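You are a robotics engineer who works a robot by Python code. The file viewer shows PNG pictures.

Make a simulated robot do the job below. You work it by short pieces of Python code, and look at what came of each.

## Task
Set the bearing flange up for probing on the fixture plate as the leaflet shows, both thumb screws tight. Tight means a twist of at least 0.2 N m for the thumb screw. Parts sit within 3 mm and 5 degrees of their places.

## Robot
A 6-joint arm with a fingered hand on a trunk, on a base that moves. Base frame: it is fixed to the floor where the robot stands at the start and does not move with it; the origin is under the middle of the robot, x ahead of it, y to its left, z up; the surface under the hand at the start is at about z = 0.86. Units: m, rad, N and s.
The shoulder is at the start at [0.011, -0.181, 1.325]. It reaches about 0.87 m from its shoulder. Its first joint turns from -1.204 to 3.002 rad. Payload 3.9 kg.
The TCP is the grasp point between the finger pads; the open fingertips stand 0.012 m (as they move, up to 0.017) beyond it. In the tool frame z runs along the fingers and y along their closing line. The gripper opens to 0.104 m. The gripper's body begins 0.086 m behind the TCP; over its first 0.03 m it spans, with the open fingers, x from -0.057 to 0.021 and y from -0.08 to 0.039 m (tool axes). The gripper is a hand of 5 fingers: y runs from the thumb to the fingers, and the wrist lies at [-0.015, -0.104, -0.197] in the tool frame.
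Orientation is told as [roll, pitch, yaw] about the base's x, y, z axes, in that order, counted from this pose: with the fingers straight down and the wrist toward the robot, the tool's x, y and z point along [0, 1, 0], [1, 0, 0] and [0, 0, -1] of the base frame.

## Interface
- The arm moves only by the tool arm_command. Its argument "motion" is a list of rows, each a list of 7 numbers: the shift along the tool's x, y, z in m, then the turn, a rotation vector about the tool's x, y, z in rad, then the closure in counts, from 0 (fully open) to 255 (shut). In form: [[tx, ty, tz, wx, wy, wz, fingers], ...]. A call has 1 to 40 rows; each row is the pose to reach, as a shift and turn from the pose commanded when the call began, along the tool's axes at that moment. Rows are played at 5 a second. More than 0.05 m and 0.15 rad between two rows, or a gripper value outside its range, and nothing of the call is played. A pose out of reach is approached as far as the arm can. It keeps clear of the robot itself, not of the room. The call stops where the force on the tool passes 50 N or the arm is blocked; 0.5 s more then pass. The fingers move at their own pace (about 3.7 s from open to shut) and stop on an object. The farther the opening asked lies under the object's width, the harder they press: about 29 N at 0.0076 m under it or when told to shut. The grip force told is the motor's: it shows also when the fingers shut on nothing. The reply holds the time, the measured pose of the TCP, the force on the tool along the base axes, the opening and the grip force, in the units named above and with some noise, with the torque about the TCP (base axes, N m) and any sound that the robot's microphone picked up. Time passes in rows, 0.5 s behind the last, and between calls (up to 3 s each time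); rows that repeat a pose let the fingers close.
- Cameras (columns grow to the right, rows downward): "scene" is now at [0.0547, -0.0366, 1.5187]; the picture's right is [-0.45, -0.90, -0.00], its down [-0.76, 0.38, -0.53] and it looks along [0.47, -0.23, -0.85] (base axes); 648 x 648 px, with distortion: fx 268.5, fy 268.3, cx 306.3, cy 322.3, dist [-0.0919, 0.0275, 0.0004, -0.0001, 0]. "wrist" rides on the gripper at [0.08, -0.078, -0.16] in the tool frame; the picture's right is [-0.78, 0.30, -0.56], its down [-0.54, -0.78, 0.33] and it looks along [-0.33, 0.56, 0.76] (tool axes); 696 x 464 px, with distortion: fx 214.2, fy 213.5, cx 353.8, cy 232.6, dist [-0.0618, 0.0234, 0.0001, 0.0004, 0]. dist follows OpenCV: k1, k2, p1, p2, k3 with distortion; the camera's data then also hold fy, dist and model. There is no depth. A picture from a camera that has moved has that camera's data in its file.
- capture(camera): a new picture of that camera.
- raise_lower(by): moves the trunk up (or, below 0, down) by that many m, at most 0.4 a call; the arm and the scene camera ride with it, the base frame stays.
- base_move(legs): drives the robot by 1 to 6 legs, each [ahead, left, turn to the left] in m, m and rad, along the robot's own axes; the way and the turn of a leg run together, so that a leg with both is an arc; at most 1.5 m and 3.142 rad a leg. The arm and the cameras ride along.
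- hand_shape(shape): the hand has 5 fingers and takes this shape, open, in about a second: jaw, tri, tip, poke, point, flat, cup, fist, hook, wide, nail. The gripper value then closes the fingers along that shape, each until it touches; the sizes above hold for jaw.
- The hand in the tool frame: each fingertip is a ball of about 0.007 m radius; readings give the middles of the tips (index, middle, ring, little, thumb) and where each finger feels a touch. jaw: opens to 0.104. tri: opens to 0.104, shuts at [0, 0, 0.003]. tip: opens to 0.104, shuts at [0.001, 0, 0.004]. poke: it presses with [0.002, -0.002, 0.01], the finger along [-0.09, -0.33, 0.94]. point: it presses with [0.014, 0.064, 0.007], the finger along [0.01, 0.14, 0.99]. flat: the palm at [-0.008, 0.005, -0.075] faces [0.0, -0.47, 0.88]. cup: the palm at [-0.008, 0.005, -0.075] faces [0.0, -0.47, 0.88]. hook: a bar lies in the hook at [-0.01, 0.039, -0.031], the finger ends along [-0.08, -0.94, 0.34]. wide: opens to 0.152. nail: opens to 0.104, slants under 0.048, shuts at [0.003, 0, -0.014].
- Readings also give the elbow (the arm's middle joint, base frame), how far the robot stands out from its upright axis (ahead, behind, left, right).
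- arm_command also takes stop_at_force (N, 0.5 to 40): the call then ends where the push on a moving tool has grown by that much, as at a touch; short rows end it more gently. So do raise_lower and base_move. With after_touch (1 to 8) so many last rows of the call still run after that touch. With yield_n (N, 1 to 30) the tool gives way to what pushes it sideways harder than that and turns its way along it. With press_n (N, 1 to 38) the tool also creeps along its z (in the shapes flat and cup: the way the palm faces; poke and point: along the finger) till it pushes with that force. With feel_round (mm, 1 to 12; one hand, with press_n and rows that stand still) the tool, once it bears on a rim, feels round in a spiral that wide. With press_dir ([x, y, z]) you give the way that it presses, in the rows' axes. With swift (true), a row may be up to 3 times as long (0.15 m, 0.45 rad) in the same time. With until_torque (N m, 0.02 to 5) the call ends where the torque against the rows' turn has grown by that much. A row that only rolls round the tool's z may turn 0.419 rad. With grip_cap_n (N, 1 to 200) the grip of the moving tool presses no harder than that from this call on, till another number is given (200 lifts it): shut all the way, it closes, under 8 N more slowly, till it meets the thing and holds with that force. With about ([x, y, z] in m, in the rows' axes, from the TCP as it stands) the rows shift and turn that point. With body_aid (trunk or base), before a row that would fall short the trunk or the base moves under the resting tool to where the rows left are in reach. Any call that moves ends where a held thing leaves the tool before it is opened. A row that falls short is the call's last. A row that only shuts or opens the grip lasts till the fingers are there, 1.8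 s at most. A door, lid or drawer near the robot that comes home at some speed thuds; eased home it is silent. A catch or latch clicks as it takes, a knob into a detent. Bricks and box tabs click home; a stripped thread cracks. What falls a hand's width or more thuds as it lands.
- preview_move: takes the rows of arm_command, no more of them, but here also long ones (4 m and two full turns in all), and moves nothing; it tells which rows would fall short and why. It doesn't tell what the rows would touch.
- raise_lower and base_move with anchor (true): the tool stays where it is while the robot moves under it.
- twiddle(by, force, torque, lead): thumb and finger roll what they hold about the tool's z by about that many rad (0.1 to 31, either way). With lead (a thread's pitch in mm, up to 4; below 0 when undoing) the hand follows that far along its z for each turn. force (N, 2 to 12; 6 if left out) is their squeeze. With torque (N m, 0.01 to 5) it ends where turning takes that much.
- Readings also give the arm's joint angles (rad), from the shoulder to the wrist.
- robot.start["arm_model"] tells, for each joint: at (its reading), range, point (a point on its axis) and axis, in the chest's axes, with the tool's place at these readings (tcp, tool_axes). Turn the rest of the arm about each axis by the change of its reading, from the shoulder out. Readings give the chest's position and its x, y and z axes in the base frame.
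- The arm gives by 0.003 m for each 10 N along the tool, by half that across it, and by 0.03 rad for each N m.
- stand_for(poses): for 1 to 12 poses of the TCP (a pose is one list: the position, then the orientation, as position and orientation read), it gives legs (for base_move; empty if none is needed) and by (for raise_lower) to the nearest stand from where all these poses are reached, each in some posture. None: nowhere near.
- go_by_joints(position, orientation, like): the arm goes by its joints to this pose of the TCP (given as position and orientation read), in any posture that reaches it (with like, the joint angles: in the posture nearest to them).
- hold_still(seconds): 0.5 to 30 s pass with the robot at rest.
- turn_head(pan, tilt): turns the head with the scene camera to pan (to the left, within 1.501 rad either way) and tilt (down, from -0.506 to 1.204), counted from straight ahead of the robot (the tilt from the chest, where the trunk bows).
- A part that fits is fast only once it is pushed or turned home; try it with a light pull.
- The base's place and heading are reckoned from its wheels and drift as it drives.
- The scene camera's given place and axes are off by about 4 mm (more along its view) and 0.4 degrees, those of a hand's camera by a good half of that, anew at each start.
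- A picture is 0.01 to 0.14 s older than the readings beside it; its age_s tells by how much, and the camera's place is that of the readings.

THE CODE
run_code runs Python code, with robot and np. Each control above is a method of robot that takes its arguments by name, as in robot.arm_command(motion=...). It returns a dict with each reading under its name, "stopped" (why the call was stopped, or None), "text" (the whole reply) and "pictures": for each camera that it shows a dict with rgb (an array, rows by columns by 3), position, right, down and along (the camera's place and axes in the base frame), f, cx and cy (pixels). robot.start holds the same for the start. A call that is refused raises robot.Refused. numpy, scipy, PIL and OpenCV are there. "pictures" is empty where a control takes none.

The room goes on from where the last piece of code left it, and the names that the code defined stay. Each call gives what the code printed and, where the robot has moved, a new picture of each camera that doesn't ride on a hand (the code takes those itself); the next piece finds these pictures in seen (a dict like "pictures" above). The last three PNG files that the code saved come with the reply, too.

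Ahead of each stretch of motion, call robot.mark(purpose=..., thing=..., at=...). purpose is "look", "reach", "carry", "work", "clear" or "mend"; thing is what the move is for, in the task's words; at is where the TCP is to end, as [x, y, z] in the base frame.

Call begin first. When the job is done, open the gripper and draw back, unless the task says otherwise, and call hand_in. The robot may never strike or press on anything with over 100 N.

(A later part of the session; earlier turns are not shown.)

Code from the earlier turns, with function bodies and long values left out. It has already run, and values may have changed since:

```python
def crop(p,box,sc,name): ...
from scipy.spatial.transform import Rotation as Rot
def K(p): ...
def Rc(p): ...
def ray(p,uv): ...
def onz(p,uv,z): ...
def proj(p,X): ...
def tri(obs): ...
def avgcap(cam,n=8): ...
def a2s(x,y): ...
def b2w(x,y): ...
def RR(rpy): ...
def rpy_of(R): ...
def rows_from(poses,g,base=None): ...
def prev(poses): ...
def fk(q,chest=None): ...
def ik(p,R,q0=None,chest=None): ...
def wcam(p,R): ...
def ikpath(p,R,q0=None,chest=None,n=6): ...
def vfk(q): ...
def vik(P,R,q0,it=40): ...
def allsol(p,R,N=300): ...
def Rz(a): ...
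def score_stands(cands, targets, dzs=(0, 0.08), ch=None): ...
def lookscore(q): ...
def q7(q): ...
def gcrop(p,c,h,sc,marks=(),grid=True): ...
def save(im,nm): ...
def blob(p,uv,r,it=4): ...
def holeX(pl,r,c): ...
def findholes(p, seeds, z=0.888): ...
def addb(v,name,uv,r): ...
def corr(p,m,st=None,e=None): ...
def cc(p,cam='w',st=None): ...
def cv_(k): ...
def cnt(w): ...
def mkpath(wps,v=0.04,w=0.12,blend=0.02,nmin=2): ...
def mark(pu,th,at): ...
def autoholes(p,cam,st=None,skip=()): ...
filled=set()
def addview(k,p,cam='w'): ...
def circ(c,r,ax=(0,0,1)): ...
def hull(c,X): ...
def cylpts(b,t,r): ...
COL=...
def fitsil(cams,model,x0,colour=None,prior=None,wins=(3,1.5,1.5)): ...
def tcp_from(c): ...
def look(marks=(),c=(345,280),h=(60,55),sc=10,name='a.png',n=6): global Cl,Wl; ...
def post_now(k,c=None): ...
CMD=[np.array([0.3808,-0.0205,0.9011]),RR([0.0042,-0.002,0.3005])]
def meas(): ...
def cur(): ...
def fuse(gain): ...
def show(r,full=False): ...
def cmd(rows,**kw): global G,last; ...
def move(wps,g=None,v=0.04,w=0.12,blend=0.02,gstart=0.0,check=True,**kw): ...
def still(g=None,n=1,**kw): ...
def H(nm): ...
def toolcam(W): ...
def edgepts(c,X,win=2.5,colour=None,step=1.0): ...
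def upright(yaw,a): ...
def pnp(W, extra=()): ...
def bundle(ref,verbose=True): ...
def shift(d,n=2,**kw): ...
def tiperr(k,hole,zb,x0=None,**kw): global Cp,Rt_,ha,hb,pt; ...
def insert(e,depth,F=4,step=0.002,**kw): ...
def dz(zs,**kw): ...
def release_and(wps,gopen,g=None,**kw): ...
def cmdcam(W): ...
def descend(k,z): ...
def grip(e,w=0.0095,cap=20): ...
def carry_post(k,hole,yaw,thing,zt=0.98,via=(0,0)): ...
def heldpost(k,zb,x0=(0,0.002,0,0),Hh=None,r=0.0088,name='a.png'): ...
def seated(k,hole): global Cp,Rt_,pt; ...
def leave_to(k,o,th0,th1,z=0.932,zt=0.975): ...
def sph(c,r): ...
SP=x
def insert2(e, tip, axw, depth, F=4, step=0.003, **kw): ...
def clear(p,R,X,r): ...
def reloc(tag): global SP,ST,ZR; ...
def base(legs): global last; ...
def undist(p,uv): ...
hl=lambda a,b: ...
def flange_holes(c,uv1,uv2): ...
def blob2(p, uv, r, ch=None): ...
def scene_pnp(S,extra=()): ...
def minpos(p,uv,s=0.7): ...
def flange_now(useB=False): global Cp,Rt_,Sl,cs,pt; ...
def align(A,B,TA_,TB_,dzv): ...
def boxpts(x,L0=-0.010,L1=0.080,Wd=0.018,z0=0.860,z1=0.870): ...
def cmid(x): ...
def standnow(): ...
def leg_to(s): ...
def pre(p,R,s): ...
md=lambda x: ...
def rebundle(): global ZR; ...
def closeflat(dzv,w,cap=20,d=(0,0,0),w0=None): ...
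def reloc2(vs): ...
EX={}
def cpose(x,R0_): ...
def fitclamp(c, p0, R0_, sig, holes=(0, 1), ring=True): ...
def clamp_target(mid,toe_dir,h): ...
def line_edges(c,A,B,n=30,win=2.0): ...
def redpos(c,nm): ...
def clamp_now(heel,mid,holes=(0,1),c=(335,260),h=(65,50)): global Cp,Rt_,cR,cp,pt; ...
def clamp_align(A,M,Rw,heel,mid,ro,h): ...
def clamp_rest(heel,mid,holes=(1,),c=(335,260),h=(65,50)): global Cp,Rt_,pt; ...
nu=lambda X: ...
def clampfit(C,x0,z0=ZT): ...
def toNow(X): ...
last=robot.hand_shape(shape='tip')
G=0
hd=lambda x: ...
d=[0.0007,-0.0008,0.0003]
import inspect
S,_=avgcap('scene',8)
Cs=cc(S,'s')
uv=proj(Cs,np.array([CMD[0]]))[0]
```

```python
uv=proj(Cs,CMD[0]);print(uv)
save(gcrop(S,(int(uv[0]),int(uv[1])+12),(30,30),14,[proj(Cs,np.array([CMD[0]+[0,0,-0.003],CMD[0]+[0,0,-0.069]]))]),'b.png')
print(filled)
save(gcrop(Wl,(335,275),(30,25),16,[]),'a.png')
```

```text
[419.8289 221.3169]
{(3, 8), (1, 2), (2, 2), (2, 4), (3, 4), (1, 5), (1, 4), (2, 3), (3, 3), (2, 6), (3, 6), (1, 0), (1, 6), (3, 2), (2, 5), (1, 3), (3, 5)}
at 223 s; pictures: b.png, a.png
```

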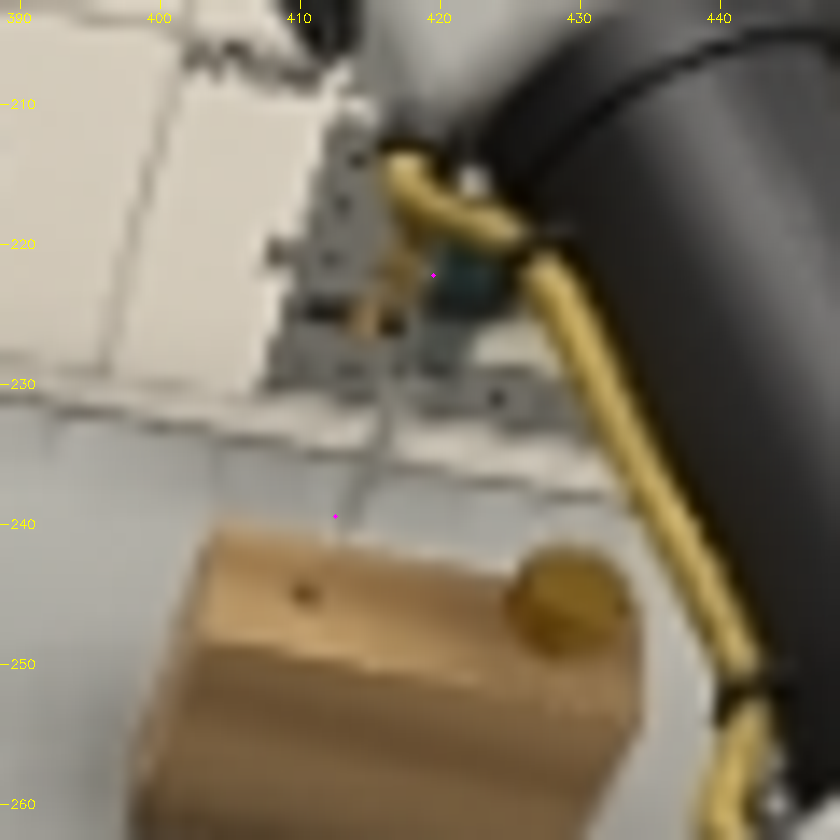

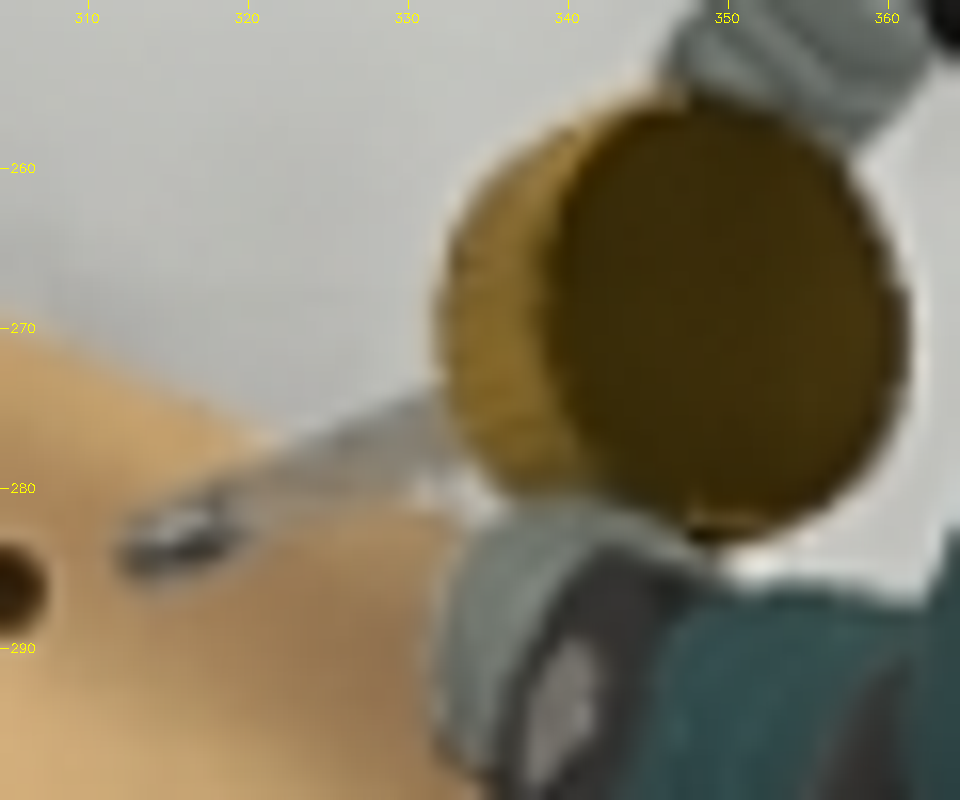

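```python
print(np.array(last['fingertips']));print(last['text'])
for y in [0.4,0.3,0.2,0.1,0,-0.2,-0.4,-0.6,-0.8]:
    print(y,end=' ');prev([(np.r_[H('D8')[:2],1.012],[0,-0.03,y]),(np.r_[H('D8')[:2],0.938],[0,0,y])])
```

```text
[[ 0.0001  0.0166  0.0044]
 [-0.0082 -0.0018 -0.0593]
 [-0.025  -0.0047 -0.0652]
 [-0.0373 -0.0056 -0.0698]
 [ 0.0003 -0.0195  0.0027]]
time: 222.9
position: [0.2532, -0.7735, 1.0181]
orientation: [0.001, -0.03, -0.496]
wrist_force: [-0.3, -0.5, -0.8]
moment: [0.01, 0.02, 0.0]
grip_width: 0.0232
grip_force: 7.3
shape: tip
fingertips: [[0.0001, 0.0166, 0.0044], [-0.0082, -0.0018, -0.0593], [-0.025, -0.0047, -0.0652], [-0.0373, -0.0056, -0.0698], [0.0003, -0.0195, 0.0027]]
touch: [[0.0009, 0.0136, 0.003], -, -, -, [-0.0005, -0.0127, 0.0029]]
joint angles: [0.422, 0.829, 0.0, 1.353, 0.367, -1.29, 0.651]
elbow: [-0.1526, -0.6955, 1.1319]
joints allow a turn about the tool's z of: [1.396, -1.222]
trunk travel left (down, up): [-0.426, 0.031]
robot x, y, heading: [-0.4119, -0.3371, 0.317]
stands out: [0.532, 0.299, 0.291, 0.683]
chest position: [-0.4355, -0.3485, 1.3233]
chest axes: [[0.9495, 0.3137, -0.004], [-0.3137, 0.9495, 0.0042], [0.0051, -0.0028, 1.0]]
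head pan, tilt: [-0.461, 1.011]
0.4 0.3 0.2 0.1 0 -0.2 -0.4 -0.6 -0.8
at 223 s; pictures: scene
```

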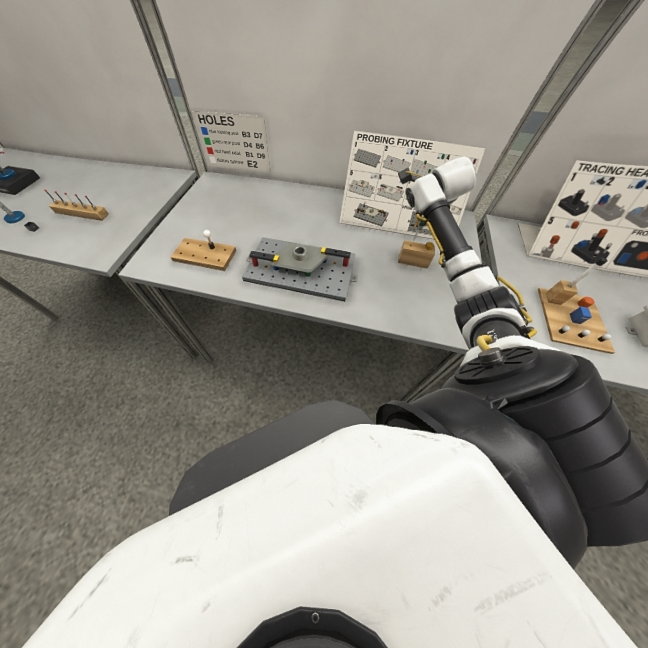

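```python
for y in [0.6,0.2,0,-0.2,-0.4,-0.8,-1.2]:
    print(y,prev([(np.r_[H('D8')[:2],1.012],[0,-0.03,y]),(np.r_[H('D8')[:2],0.938],[0,0,y])])[:300])
```

```text
0.6 every row is in reach
fingertips at the last pose, as now bent (base frame): [[0.267, -0.516, 0.934], [0.256, -0.533, 0.997], [0.263, -0.549, 1.003], [0.269, -0.559, 1.008], [0.237, -0.536, 0.935]]
0.2 every row is in reach
fingertips at the last pose, as now bent (base frame): [[0.269, -0.522, 0.934], [0.252, -0.534, 0.997], [0.253, -0.551, 1.003], [0.254, -0.563, 1.008], [0.234, -0.529, 0.935]]
0 every row is in reach
fingertips at the last pose, as now bent (base frame): [[0.27, -0.526, 0.934], [0.251, -0.534, 0.997], [0.248, -0.551, 1.003], [0.247, -0.563, 1.008], [0.234, -0.526, 0.935]]
-0.2 every row is in reach
fingertips at the last pose, as now bent (base frame): [[0.269, -0.529, 0.934], [0.249, -0.533, 0.997], [0.243, -0.549, 1.003], [0.239, -0.561, 1.008], [0.234, -0.522, 0.935]]
-0.4 every row is in reach
fingertips at the last pose, as now bent (base frame): [[0.268, -0.532, 0.934], [0.248, -0.532, 0.997], [0.238, -0.547, 1.003], [0.233, -0.557, 1.008], [0.235, -0.518, 0.935]]
-0.8 every row is in reach
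fingertips at the last pose, as now bent (base frame): [[0.264, -0.538, 0.934], [0.246, -0.53, 0.997], [0.231, -0.539, 1.003], [0.222, -0.547, 1.008], [0.239, -0.512, 0.935]]
-1.2 every row is in reach
fingertips at the last pose, as now bent (base frame): [[0.259, -0.541, 0.934], [0.244, -0.527, 0.997], [0.228, -0.53, 1.003], [0.216, -0.533, 1.008], [0.246, -0.508, 0.935]]
at 223 s; pictures: scene
```

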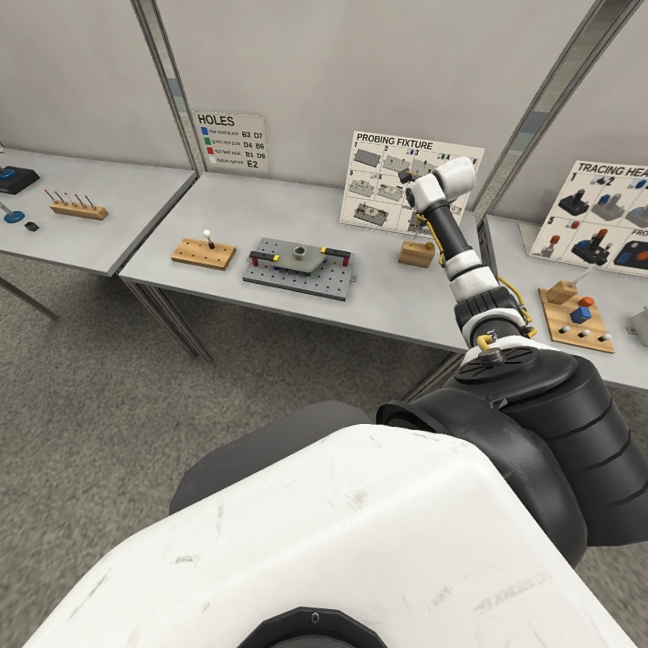

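```python
tc=toolcam(Wl)
def tip_on(uv,hc,L,W=None):
    t=toolcam(W or Wl);d=ray(t,uv)[0];o=t['position']-hc;b=o@d;s=-b+np.sqrt(b*b-o@o+L*L);return t['position']+s*d
hc=np.array([0.0003,0.0002,0.0032])
for L in [0.058,0.062,0.066,0.07]: 
    T=tip_on((313.3,284.4),hc,L);print(L,T,CMD[1]@(T-hc))
T=tip_on((313.3,284.4),hc,0.066)
Rn=RR([0,-0.03,-0.38]);pD=np.r_[H('D8')[:2]+[-0.0005,0.0001],0.941]-Rn@T;print(pD)
mark('carry','thumb screw',np.r_[H('D8')[:2],0.948])
move([(np.array([0.253,-0.62,1.022]),[0,-0.03,-0.42]),(pD,Rn)],v=0.035,blend=0.03)
look(marks=[np.r_[H('D8')[:2],0.929][None]],c=(325,280),h=(45,38),sc=11)
cW,pT,RT=pnp(Wl,extra=[(3,7),(1,1)])
```

```text
0.058 [ 0.0041 -0.0067  0.0607] [-0.0028  0.0058 -0.0576]
0.062 [ 0.0027 -0.0054  0.0649] [-0.0021  0.0039 -0.0618]
0.066 [ 0.0013 -0.004   0.0691] [-0.0015  0.0019 -0.066 ]
0.07 [-0.0001 -0.0027  0.0731] [-0.0008  0.     -0.07  ]
[ 0.2534 -0.5275  1.0101]
t 225.2 p [0.2551, -0.5271, 1.0094] o [0.0, -0.028, -0.379] F [0.0, -0.2, -0.7] M [0.01, -0.01, -0.01] w 0.0232 gf 6.9 stop None
    touch: [[-0.0006, 0.014, 0.0027], -, -, -, [-0.0001, -0.0131, 0.0028]]
    meas-cmd mm [ 1.4  0.  -1.1] mrad [ 0.1  1.7 -0. ]
tcp [ 0.2543 -0.5277  1.0087] [-0.0011 -0.0288 -0.381 ]
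pnp n 21 rms 0.05 e [-0.0011 -0.      0.0003 -0.0012 -0.0004 -0.    ] tcp [ 0.2533 -0.5279  1.0092] [-0.0021 -0.0296 -0.381 ] tcp-cmd mm [-0.4 -0.5 -0.7]
at 225 s; pictures: scene, a.png
```

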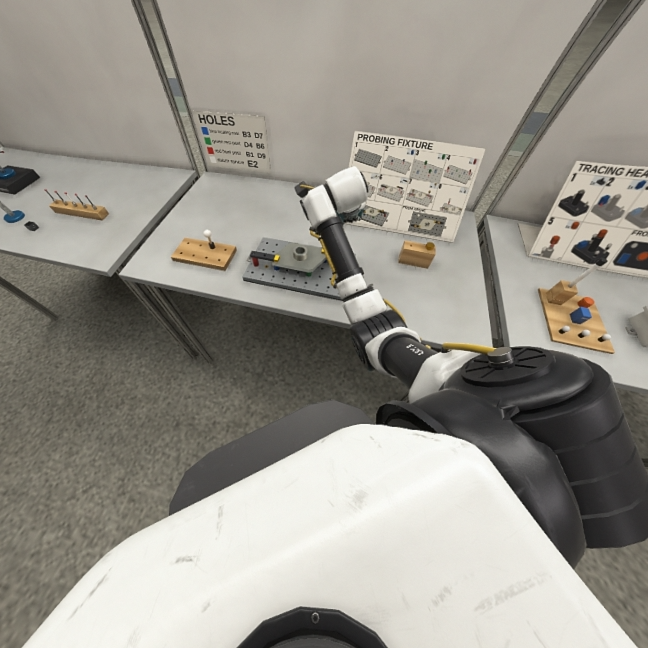

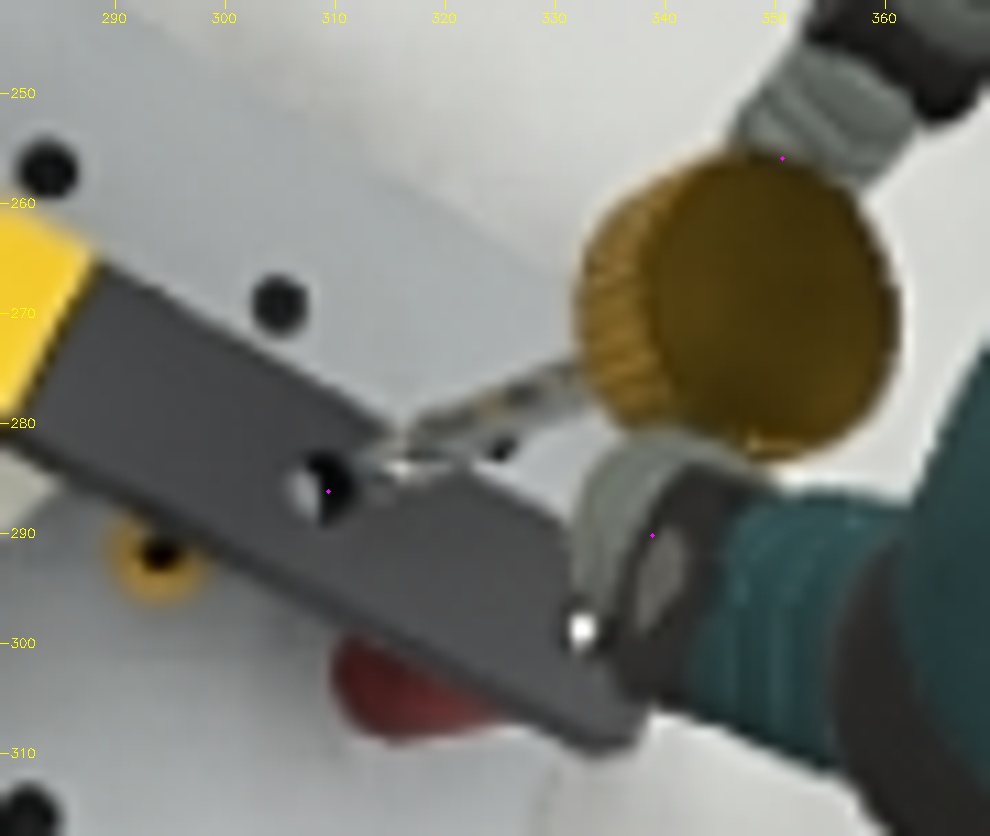

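```python
g=Cs['rgbf'].mean(2)
np.set_printoptions(linewidth=200)
for v in range(230,247): print(v,np.round(g[v,407:421]).astype(int))
print('hole proj',proj(Cs,np.array([0.253,-0.7715,0.925])),'blob',blob(S,np.array([410.3,245.]),2.2))
P0=np.array([0.2531,-0.7719,1.0173]);R0=RR([0,-0.03,-0.497])
for L in [0.062,0.066,0.07,0.074]:
    T=tip_on((313.3,284.4),hc,L);print(L,proj(Cs,np.array([P0+R0@(hc+(T-hc)*s) for s in (0.6,0.8,1)])).round(2).tolist())
save(gcrop(Wl,(316,284),(22,16),22,[proj(cW,circ(np.r_[H('D8')[:2],0.929],0.00375)) if False else np.array([[313.3,284.4]])]),'a.png')
```

```text
230 [136  83  87  93  96  97  96  97 100 117 110 118 108  92]
231 [142 135 146 149 145 126  97  85  94 120 121 109 100  96]
232 [175 180 180 173 167 155 139 141 144 121 132 121  94  85]
233 [178 178 179 178 174 175 176 184 158 122 146 152 141 141]
234 [116 122 135 161 166 183 179 174 138 122 162 177 184 187]
235 [141 134 130 128 112 118 121 114 115 130 150 174 184 185]
236 [147 145 143 141 145 147 141 126 117 121 118 123 128 137]
237 [151 149 147 146 152 151 143 122 119 134 138 143 140 137]
238 [152 150 150 149 155 155 137 123 141 151 154 151 150 150]
239 [155 155 155 154 155 156 134 130 154 157 156 155 155 155]
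240 [157 156 157 157 159 164 142 145 163 162 159 157 157 157]
241 [142 142 144 146 149 164 152 169 172 166 164 163 164 163]
242 [126 128 130 134 133 134 129 133 141 144 158 162 172 168]
243 [120 120 119 120 118 112 115 117 119 121 123 122 125 125]
244 [127 125 117 101 107 112 111 109 107 106 106 106 105 104]
245 [137 135 118  73  88 119 116 112 108 106 104 102 100  98]
246 [144 144 142 120 115 130 127 124 118 113 110 106 102  97]
hole proj [410.0462 245.0504] blob [410.3885 244.8249]
0.062 [[414.76, 232.43], [413.29, 235.71], [411.85, 238.92]]
0.066 [[414.81, 232.95], [413.36, 236.39], [411.95, 239.74]]
0.07 [[414.86, 233.47], [413.43, 237.05], [412.04, 240.55]]
0.074 [[414.9, 233.97], [413.5, 237.7], [412.13, 241.33]]
at 225 s; pictures: a.png
```

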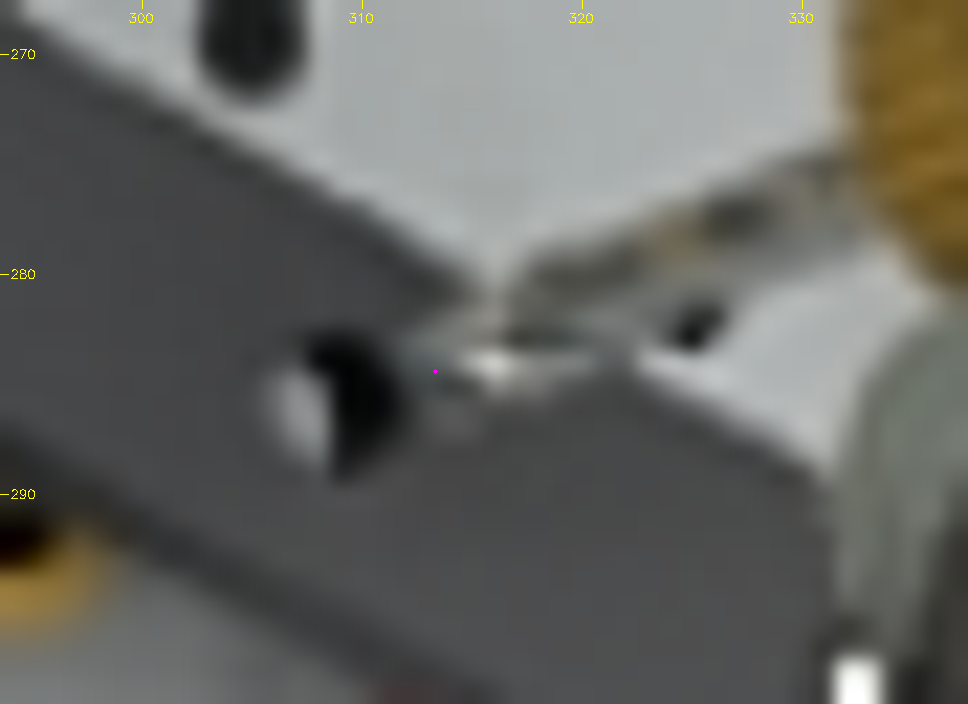

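```python
T=tip_on((313.3,284.5),hc,0.0695);print(T)
tw=pT+RT@T;hw=pT+RT@hc
hole=onz(cW,(308.9,285.9),0.9292);thr=onz(cW,blob(Wl,np.array([294,291.9]),2.6) if blob(Wl,np.array([294,291.9]),2.6) is not None else (294,291.9),0.8797)
print('tip',tw,'head',hw,'hole',hole,'thread',thr,H('D8'))
x,E,r=fitsil([toolcam(Wl)],hd,[*hc,0.013,0.012],COL['y'],prior=np.array([.01,.01,.01,.0002,.002]));print(x,r,len(E[0]))
```

```text
[ 0.     -0.0029  0.0726]
tip [ 0.2525 -0.5278  0.9365] head [ 0.2537 -0.5278  1.006 ] hole [ 0.2519 -0.5255  0.9292] thread [ 0.2517 -0.5256  0.8797] [ 0.2525 -0.5257  0.8795]
[-0.0019  0.0026  0.0063  0.013   0.0106] 0.12333394576730687 75
at 225 s; pictures: none, as the robot has not moved
```

```python
def lower_screw(T,hc,pT,RT,target,zend,F=2.5):
    a=RT@(T-hc);a/=np.linalg.norm(a);dR=Rot.from_rotvec(np.cross(a,[0,0,-1.])).as_matrix()
    tw=pT+RT@T;p_,R_=cur();Rn=dR@R_;p1=p_+R_@T-Rn@T+np.r_[np.array(target[:2])-tw[:2],0]
    D=tw[2]-zend;zs=[0,0.001,0.003,0.005,0.007,0.009,0.012]
    zs+=list(np.linspace(0.012,D,int(np.ceil((D-0.012)/0.0048))+1)[1:])
    return cmd(rows_from([(p1-[0,0,z],Rn) for z in zs],G),stop_at_force=F)
lower_screw(T,hc,pT,RT,(0.2520,-0.5256),0.884)
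look(marks=[np.r_[H('D8')[:2],0.8795][None]],c=(330,278),h=(45,38),sc=11)
cW,pT,RT=pnp(Wl,extra=[(3,7),(1,1)]);print(pT+RT@T,pT+RT@hc)
```

```text
t 228.9 p [0.2523, -0.5261, 0.9572] o [0.006, -0.044, -0.378] F [-0.1, 0.2, -1.0] M [0.01, 0.01, 0.01] w 0.0232 gf 6.6 stop None
    touch: [[-0.0001, 0.0131, 0.0031], -, -, -, [-0.0006, -0.0131, 0.0032]]
    meas-cmd mm [-0.3 -0.5 -0.9] mrad [   2.2  -12.4 -247.6]
tcp [ 0.251  -0.5255  0.9558] [-0.0012 -0.0123  0.1165]
pnp n 13 rms 0.28 e [-0.0003 -0.0013  0.0016  0.0011  0.001  -0.0008] tcp [ 0.2504 -0.5266  0.9572] [-0.     -0.0115  0.1157] tcp-cmd mm [-1.4 -1.2  0. ]
[ 0.2506 -0.5262  0.8845] [ 0.2509 -0.5264  0.954 ]
at 229 s; pictures: scene, a.png
```

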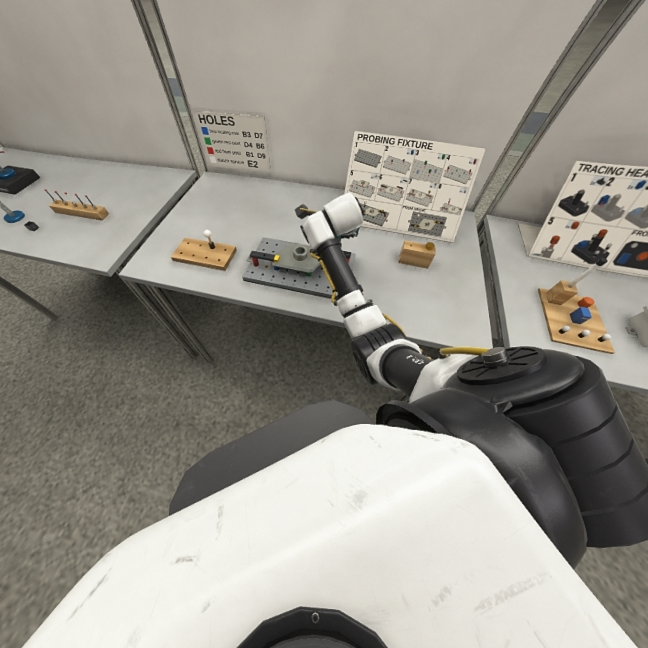

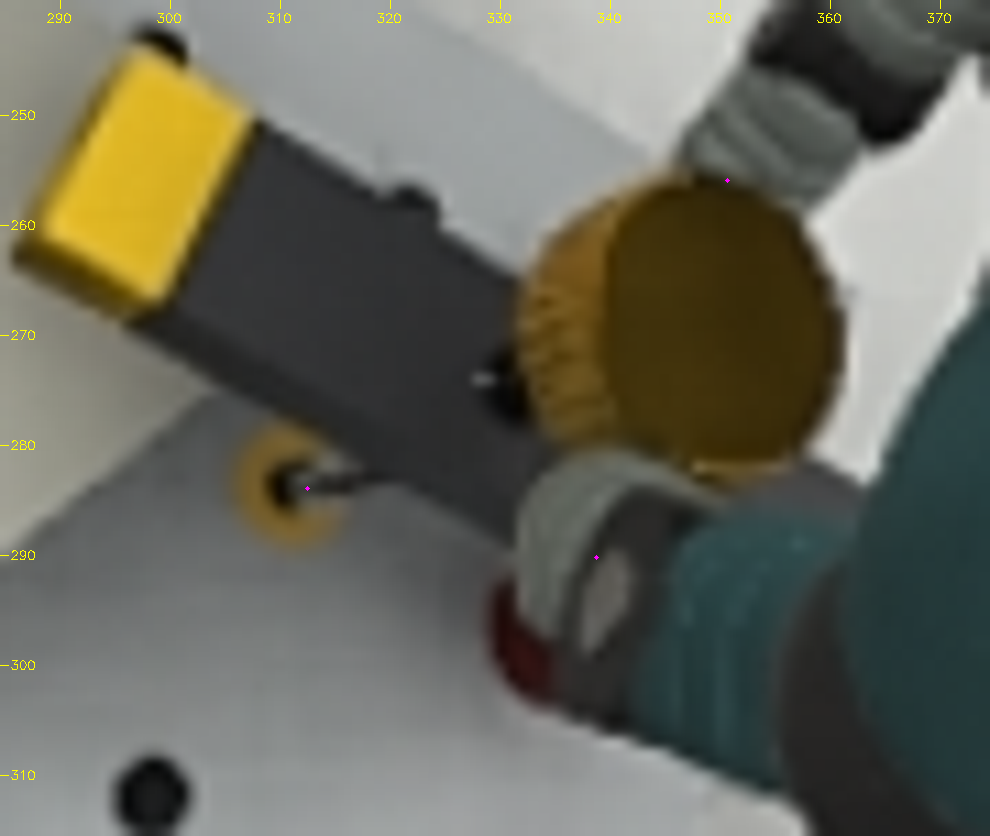

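```python
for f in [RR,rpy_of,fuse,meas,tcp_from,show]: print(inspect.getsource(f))
import types
used=set()
def names(co):
    s=set(co.co_names)
    for k in co.co_consts:
        if isinstance(k,types.CodeType): s|=names(k)
    return s
for k,v in list(globals().items()):
    if isinstance(v,types.FunctionType) and v.__code__.co_filename.startswith('code'):
        u={n for n in names(v.__code__) if n in globals() and not callable(globals()[n]) and not isinstance(globals()[n],types.ModuleType)}
        if u-{'robot','CMD','G','last','CAL'}: print(k,u-{'robot','CMD','G','last','CAL'})
```

```text
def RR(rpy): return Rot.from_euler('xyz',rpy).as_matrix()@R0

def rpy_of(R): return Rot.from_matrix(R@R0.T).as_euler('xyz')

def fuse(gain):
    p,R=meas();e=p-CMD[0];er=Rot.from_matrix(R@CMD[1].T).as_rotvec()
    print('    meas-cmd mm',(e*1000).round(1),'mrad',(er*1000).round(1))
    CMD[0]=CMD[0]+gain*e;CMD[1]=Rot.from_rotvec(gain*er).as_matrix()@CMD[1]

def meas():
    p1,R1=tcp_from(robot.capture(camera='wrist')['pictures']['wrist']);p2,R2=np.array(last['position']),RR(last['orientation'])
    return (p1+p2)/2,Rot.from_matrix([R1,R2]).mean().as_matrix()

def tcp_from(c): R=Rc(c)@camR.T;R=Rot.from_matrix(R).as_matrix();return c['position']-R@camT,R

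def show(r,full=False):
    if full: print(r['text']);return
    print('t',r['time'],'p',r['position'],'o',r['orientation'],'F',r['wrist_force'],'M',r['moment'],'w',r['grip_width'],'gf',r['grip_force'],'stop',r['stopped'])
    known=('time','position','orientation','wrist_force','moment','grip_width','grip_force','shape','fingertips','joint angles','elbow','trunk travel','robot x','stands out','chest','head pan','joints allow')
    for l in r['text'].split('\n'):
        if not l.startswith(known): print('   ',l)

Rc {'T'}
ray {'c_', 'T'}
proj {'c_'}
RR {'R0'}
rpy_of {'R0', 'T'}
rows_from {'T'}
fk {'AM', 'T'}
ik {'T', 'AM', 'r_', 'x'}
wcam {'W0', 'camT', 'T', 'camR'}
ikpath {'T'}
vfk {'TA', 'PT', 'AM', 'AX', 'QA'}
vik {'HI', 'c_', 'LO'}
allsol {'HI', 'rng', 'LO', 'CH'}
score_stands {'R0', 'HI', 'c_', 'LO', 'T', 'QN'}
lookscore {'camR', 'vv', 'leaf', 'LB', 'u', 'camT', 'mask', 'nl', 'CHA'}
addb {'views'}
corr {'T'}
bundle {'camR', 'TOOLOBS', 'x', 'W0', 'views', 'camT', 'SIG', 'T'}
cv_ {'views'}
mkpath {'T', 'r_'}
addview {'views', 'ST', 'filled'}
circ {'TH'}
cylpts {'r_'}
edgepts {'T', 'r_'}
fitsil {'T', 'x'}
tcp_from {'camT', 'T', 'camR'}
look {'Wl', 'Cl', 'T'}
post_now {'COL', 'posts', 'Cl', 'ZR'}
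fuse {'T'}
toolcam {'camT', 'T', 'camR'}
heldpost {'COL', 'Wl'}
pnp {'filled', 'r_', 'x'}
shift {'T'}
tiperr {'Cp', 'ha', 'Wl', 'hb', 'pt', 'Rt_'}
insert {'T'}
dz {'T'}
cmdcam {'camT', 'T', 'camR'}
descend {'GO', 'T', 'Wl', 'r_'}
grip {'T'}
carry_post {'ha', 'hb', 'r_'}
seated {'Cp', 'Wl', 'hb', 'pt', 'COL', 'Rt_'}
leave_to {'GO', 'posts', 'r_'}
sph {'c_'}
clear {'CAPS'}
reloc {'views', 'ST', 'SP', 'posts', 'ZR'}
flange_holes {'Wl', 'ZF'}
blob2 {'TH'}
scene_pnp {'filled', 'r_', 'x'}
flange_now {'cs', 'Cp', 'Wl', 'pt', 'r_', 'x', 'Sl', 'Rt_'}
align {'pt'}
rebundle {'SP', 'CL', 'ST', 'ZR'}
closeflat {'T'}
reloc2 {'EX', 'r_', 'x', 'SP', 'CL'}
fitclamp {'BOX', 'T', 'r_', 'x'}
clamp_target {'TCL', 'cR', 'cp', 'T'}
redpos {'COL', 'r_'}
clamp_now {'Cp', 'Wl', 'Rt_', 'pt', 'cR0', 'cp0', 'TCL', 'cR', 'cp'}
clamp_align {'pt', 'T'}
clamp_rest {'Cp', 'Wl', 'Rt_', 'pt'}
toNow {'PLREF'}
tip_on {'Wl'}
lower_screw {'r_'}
at 229 s; pictures: none, as the robot has not moved
```

```python
R0=np.array([[0,1,0],[1,0,0],[0,0,-1.]])
CMD[1]=Rot.from_rotvec(-0.25*np.array([2.2,-12.4,-247.6])/1000).as_matrix()@CMD[1]
print(CMD[0],rpy_of(CMD[1]));fuse(0.25)
cW,pT,RT=pnp(Wl,extra=[(3,7),(1,1),(4,5),(4,6),(4,7),(4,8)]);print(pT+RT@T,pT+RT@hc)
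save(gcrop(Wl,(320,280),(22,16),22,[proj(cW,circ(H('D8'),0.003)),proj(cW,circ(np.r_[0.2519,-0.5255,0.9292],0.00375))]),'a.png')
```

```text
[ 0.2519 -0.5254  0.9572] [ 0.0061 -0.0451 -0.3802]
    meas-cmd mm [-0.2 -0.4 -0.7] mrad [0.2 2.5 0.9]
pnp n 14 rms 0.05 e [-0.0009 -0.0006  0.0015 -0.0015 -0.0015 -0.0008] tcp [ 0.2503 -0.5264  0.9576] [ 0.004  -0.0434 -0.3814] tcp-cmd mm [-1.6 -0.9  0.5]
[ 0.2506 -0.5262  0.8849] [ 0.2507 -0.5262  0.9544]
at 229 s; pictures: a.png
```

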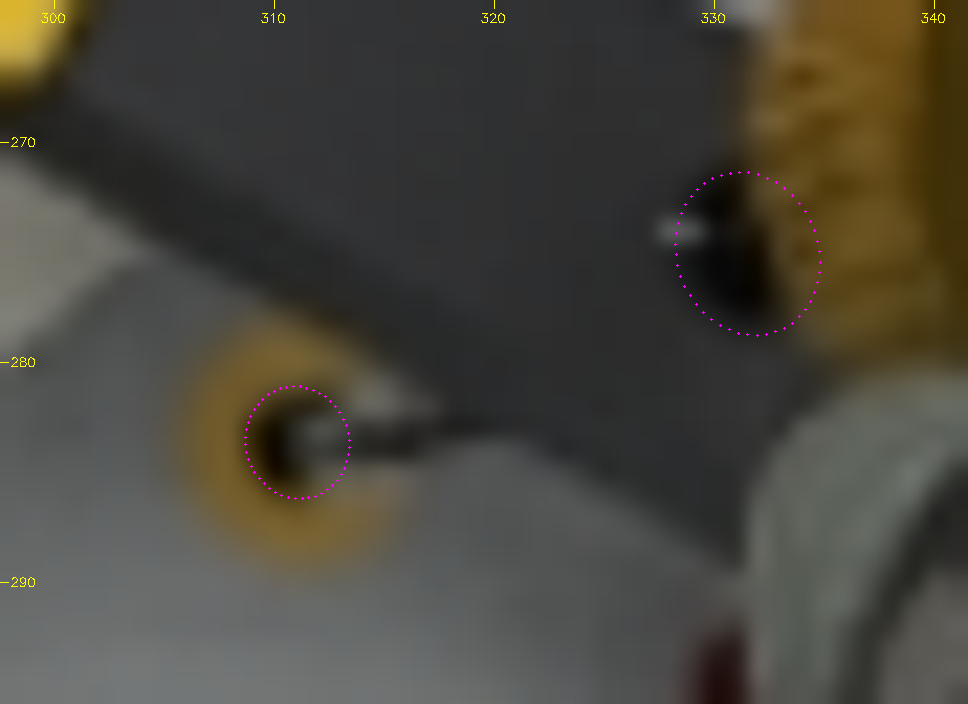

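```python
insert((-0.0013,-0.0004),0.012,F=3,step=0.0015)
look(c=(330,278),h=(45,38),sc=11)
EXD=[(3,7),(1,1),(4,5),(4,6),(4,7),(4,8)]
cW,pT,RT=pnp(Wl,extra=EXD);print(pT+RT@T,pT+RT@hc)
save(gcrop(Wl,(330,275),(35,25),14,[proj(cW,circ(H('D8'),0.003))]),'a.png')
x,E,r=fitsil([toolcam(Wl)],hd,[*hc,0.013,0.012],COL['y'],prior=np.array([.01,.01,.01,.0002,.002]));print(x,r,len(E[0]))
```

```text
t 231.5 p [0.2527, -0.5252, 0.9481] o [0.006, -0.044, -0.378] F [-1.4, 1.6, 0.2] M [0.02, 0.0, -0.01] w 0.0232 gf 7.0 stop stopped in row 9: the force on the tool changed by as much as was asked; the commanded pose now lies on the row's line, as far along as the tool got
    touch: [[0.0002, 0.0125, 0.0029], -, -, -, [0.0002, -0.0133, 0.0029]]
    stopped in row 9: the force on the tool changed by as much as was asked; the commanded pose now lies on the row's line, as far along as the tool got
    meas-cmd mm [-0.4 -0.5  2.6] mrad [0.2 1.5 0.2]
tcp [ 0.2528 -0.5259  0.9471] [ 0.0052 -0.0422 -0.3816]
pnp n 15 rms 0.07 e [-0.0008 -0.      0.0004 -0.0018 -0.0012  0.0004] tcp [ 0.2523 -0.5262  0.9478] [ 0.004  -0.044  -0.3812] tcp-cmd mm [-0.5 -0.6  0.2]
[ 0.2526 -0.526   0.8751] [ 0.2527 -0.526   0.9446]
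[-0.003   0.0036  0.0089  0.013   0.0118] 0.19772927359240697 73
at 232 s; pictures: scene, a.png
```

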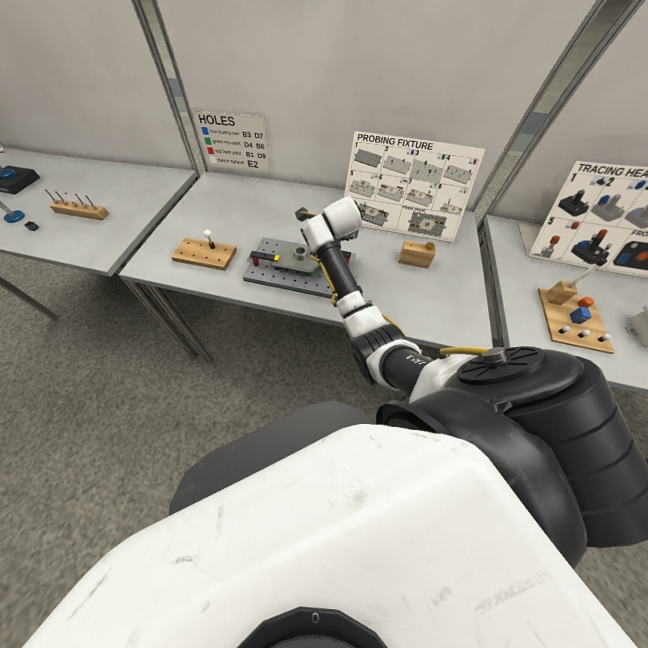

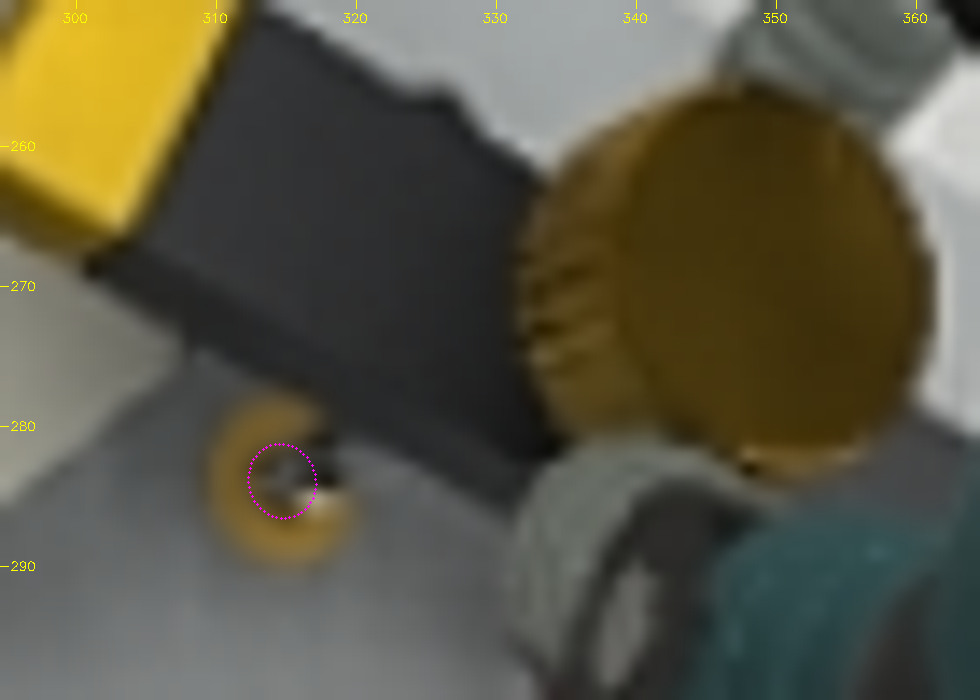

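```python
insert((0.0003,-0.0004),0.006,F=3.5,step=0.001)
look(c=(330,278),h=(45,38),sc=11)
cW,pT,RT=pnp(Wl,extra=EXD);print(pT+RT@T,pT+RT@hc)
def headz(hole):
    f=lambda x:cylpts([hole[0]+x[1],hole[1]+x[2],x[0]-0.0055],[hole[0]+x[1],hole[1]+x[2],x[0]+0.0055],0.0127)
    x,E,r=fitsil([cW],f,[(pT+RT@hc)[2],0,0],COL['y'],prior=np.array([.02,.0002,.0002]));print('head z',x,r,len(E[0]))
    save(gcrop(Wl,(335,272),(40,30),12,[proj(cW,circ(np.r_[hole[:2],0.8795],0.003)),proj(cW,f(x))]),'a.png');return x[0]
headz(H('D8'))
```

```text
t 233.1 p [0.2527, -0.5246, 0.9499] o [0.006, -0.044, -0.378] F [-1.0, -0.6, 1.5] M [-0.01, 0.01, 0.02] w 0.0235 gf 6.9 stop stopped in row 5: the force on the tool changed by as much as was asked; the commanded pose now lies on the row's line, as far along as the tool got
    touch: [[0.0001, 0.013, 0.0019], -, -, -, [0.0004, -0.0131, 0.0035]]
    stopped in row 5: the force on the tool changed by as much as was asked; the commanded pose now lies on the row's line, as far along as the tool got
    meas-cmd mm [0.6 0.3 7. ] mrad [-2.1 -0.1 -0. ]
tcp [ 0.2534 -0.5251  0.9474] [ 0.0015 -0.044  -0.3816]
pnp n 15 rms 0.06 e [-0.0015 -0.0006  0.0003  0.0006 -0.0016 -0.    ] tcp [ 0.2521 -0.5255  0.9477] [ 0.0026 -0.0453 -0.3816] tcp-cmd mm [-0.9 -0.7 -0.9]
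[ 0.2525 -0.5255  0.875 ] [ 0.2525 -0.5254  0.9445]
head z [ 0.9461  0.     -0.0001] 0.2799547462284977 74
at 233 s; pictures: scene, a.png
```

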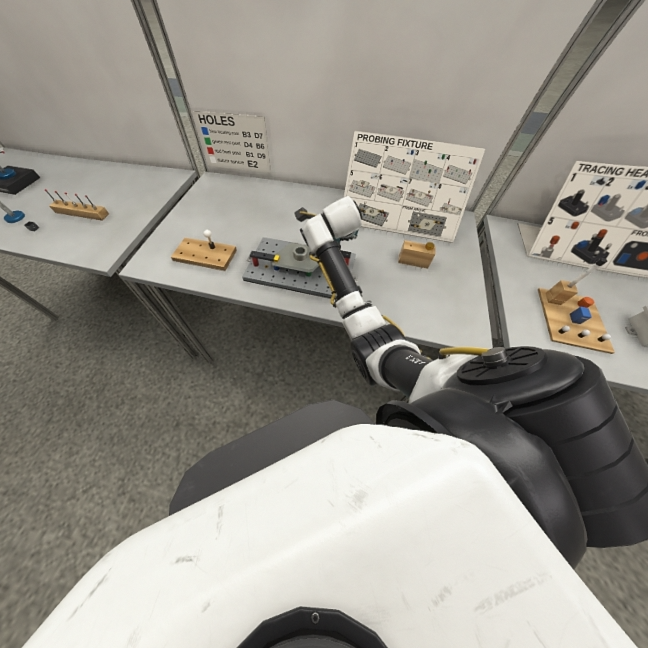

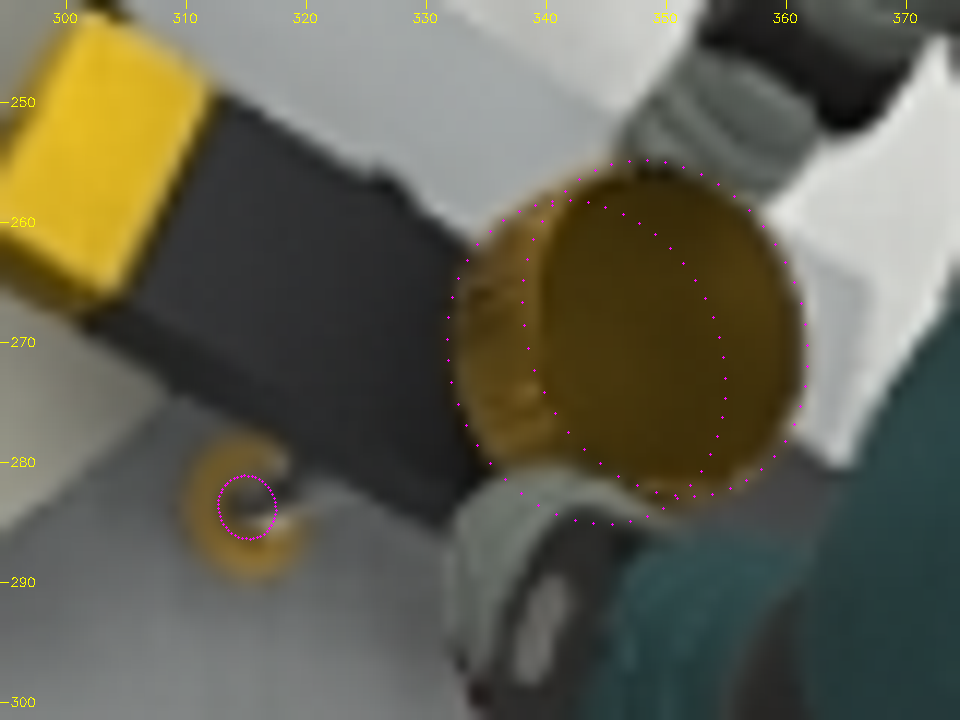

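```python
mark('work','thumb screw',np.r_[H('D8')[:2],0.938])
def tw_(**kw):
    global last,G,cW,pT,RT
    last=robot.twiddle(**kw);show(last);CMD[0],CMD[1]=meas();G=cnt(last['grip_width'])
    look(c=(330,278),h=(45,38),sc=11);cW,pT,RT=pnp(Wl,extra=EXD);print(last['fingertips'])
def headz(hole,z0=None):
    f=lambda x:cylpts([hole[0]+x[1],hole[1]+x[2],x[0]-0.006],[hole[0]+x[1],hole[1]+x[2],x[0]+0.006],0.012)
    x,E,r=fitsil([cW],f,[z0 or (pT+RT@hc)[2],0,0],COL['y'],prior=np.array([.02,.0002,.0002]),wins=(4,2,1.5,1.5));print('head z',x,r,len(E[0]))
    save(gcrop(Wl,(335,272),(45,34),11,[proj(cW,circ(np.r_[hole[:2],0.8795],0.003)),proj(cW,f(x))]),'a.png');return x[0]
z_a=headz(H('D8'))
tw_(by=12.6,force=6,torque=0.25,lead=1.25)
z_b=headz(H('D8'))
```

```text
head z [0.9463 0.0003 0.0001] 0.21701825867364732 74
t 269.1 p [0.2522, -0.5252, 0.9451] o [0.006, -0.044, -0.378] F [1.0, -0.3, -0.1] M [0.02, 0.06, 0.02] w 0.0305 gf 0.1 stop None
    fingers rolled: 12.584
    strokes: 18
tcp [ 0.2515 -0.5241  0.9437] [ 0.0034 -0.0421 -0.3809]
pnp n 12 rms 0.04 e [ 0.0001 -0.0011  0.0004 -0.0003 -0.0012 -0.0004] tcp [ 0.2517 -0.5253  0.9442] [ 0.0036 -0.0434 -0.3813] tcp-cmd mm [-0.1 -0.6 -0.2]
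[[0.0065, 0.0215, 0.004], [-0.0078, -0.0027, -0.0511], [-0.0255, -0.0059, -0.0581], [-0.0375, -0.0073, -0.0653], [-0.0073, -0.0216, 0.0028]]
head z [0.9439 0.     0.0003] 0.25185974870864647 81
at 269 s; pictures: scene, a.png
```

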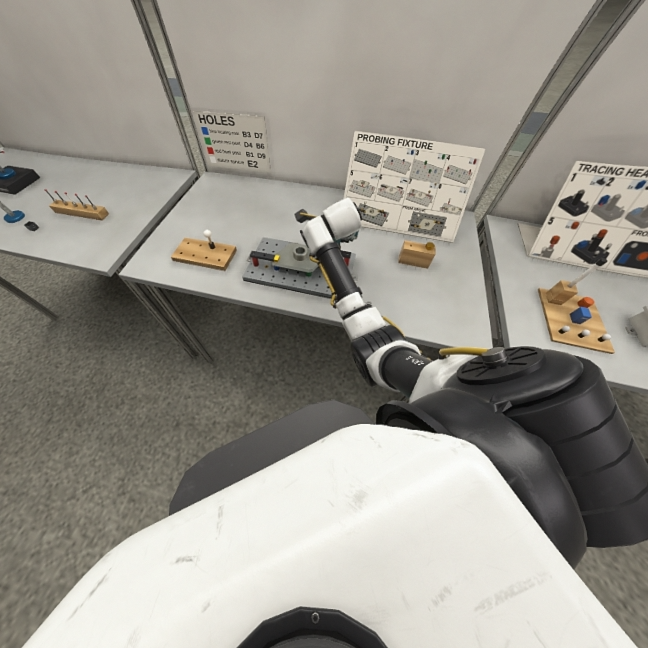

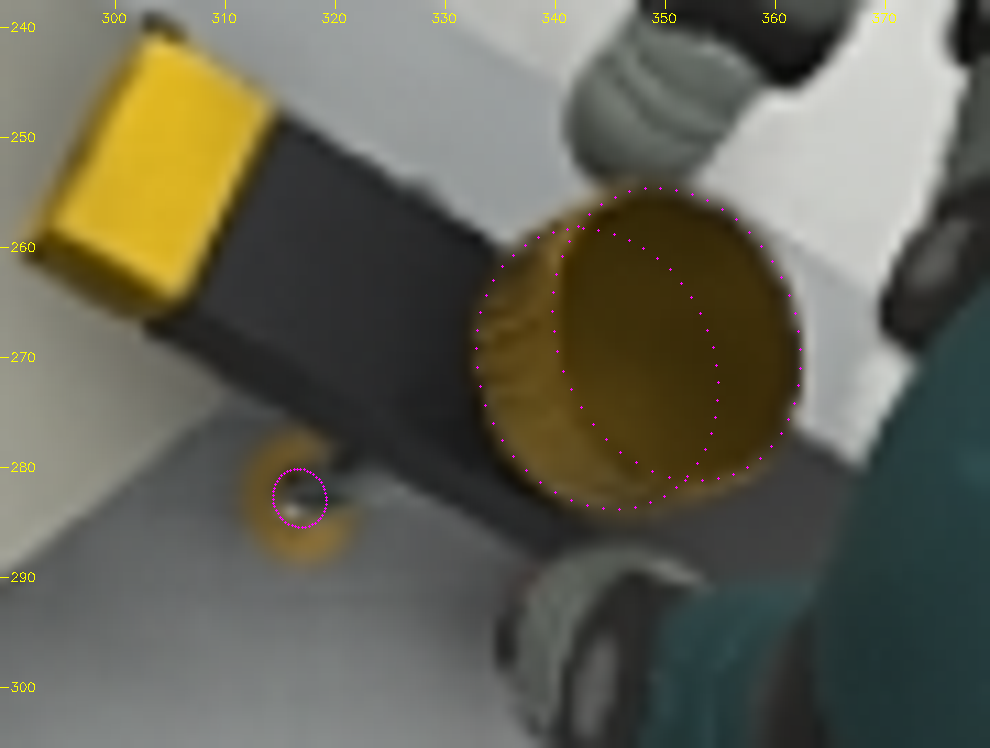

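```python
tw_(by=20.9,force=6,torque=0.25,lead=1.0)
z_c=headz(H('D8'),z_b-0.0035)
```

```text
t 333.5 p [0.2447, -0.5282, 0.9419] o [0.043, -0.02, -1.424] F [0.0, -0.1, -0.7] M [-0.01, 0.01, 0.03] w 0.0509 gf 0.0 stop None
    mean force: [-3.16, 0.15, 0.07]
    fingers rolled: 15.272
    strokes: 19
tcp [ 0.2457 -0.5287  0.9403] [ 0.0399 -0.0175 -1.4257]
pnp n 6 rms 0.03 e [ 0.0001 -0.0013  0.0008 -0.0006 -0.0009  0.    ] tcp [ 0.246  -0.5301  0.9412] [ 0.0407 -0.0182 -1.4257] tcp-cmd mm [ 0.8 -1.7  0.1]
[[0.0005, 0.0334, 0.0037], [-0.0075, -0.0042, -0.0468], [-0.0252, -0.0071, -0.055], [-0.0363, -0.0076, -0.0616], [0.0003, -0.0341, 0.0029]]
head z [0.9417 0.     0.0001] 0.304590933314671 60
at 334 s; pictures: scene, a.png
```

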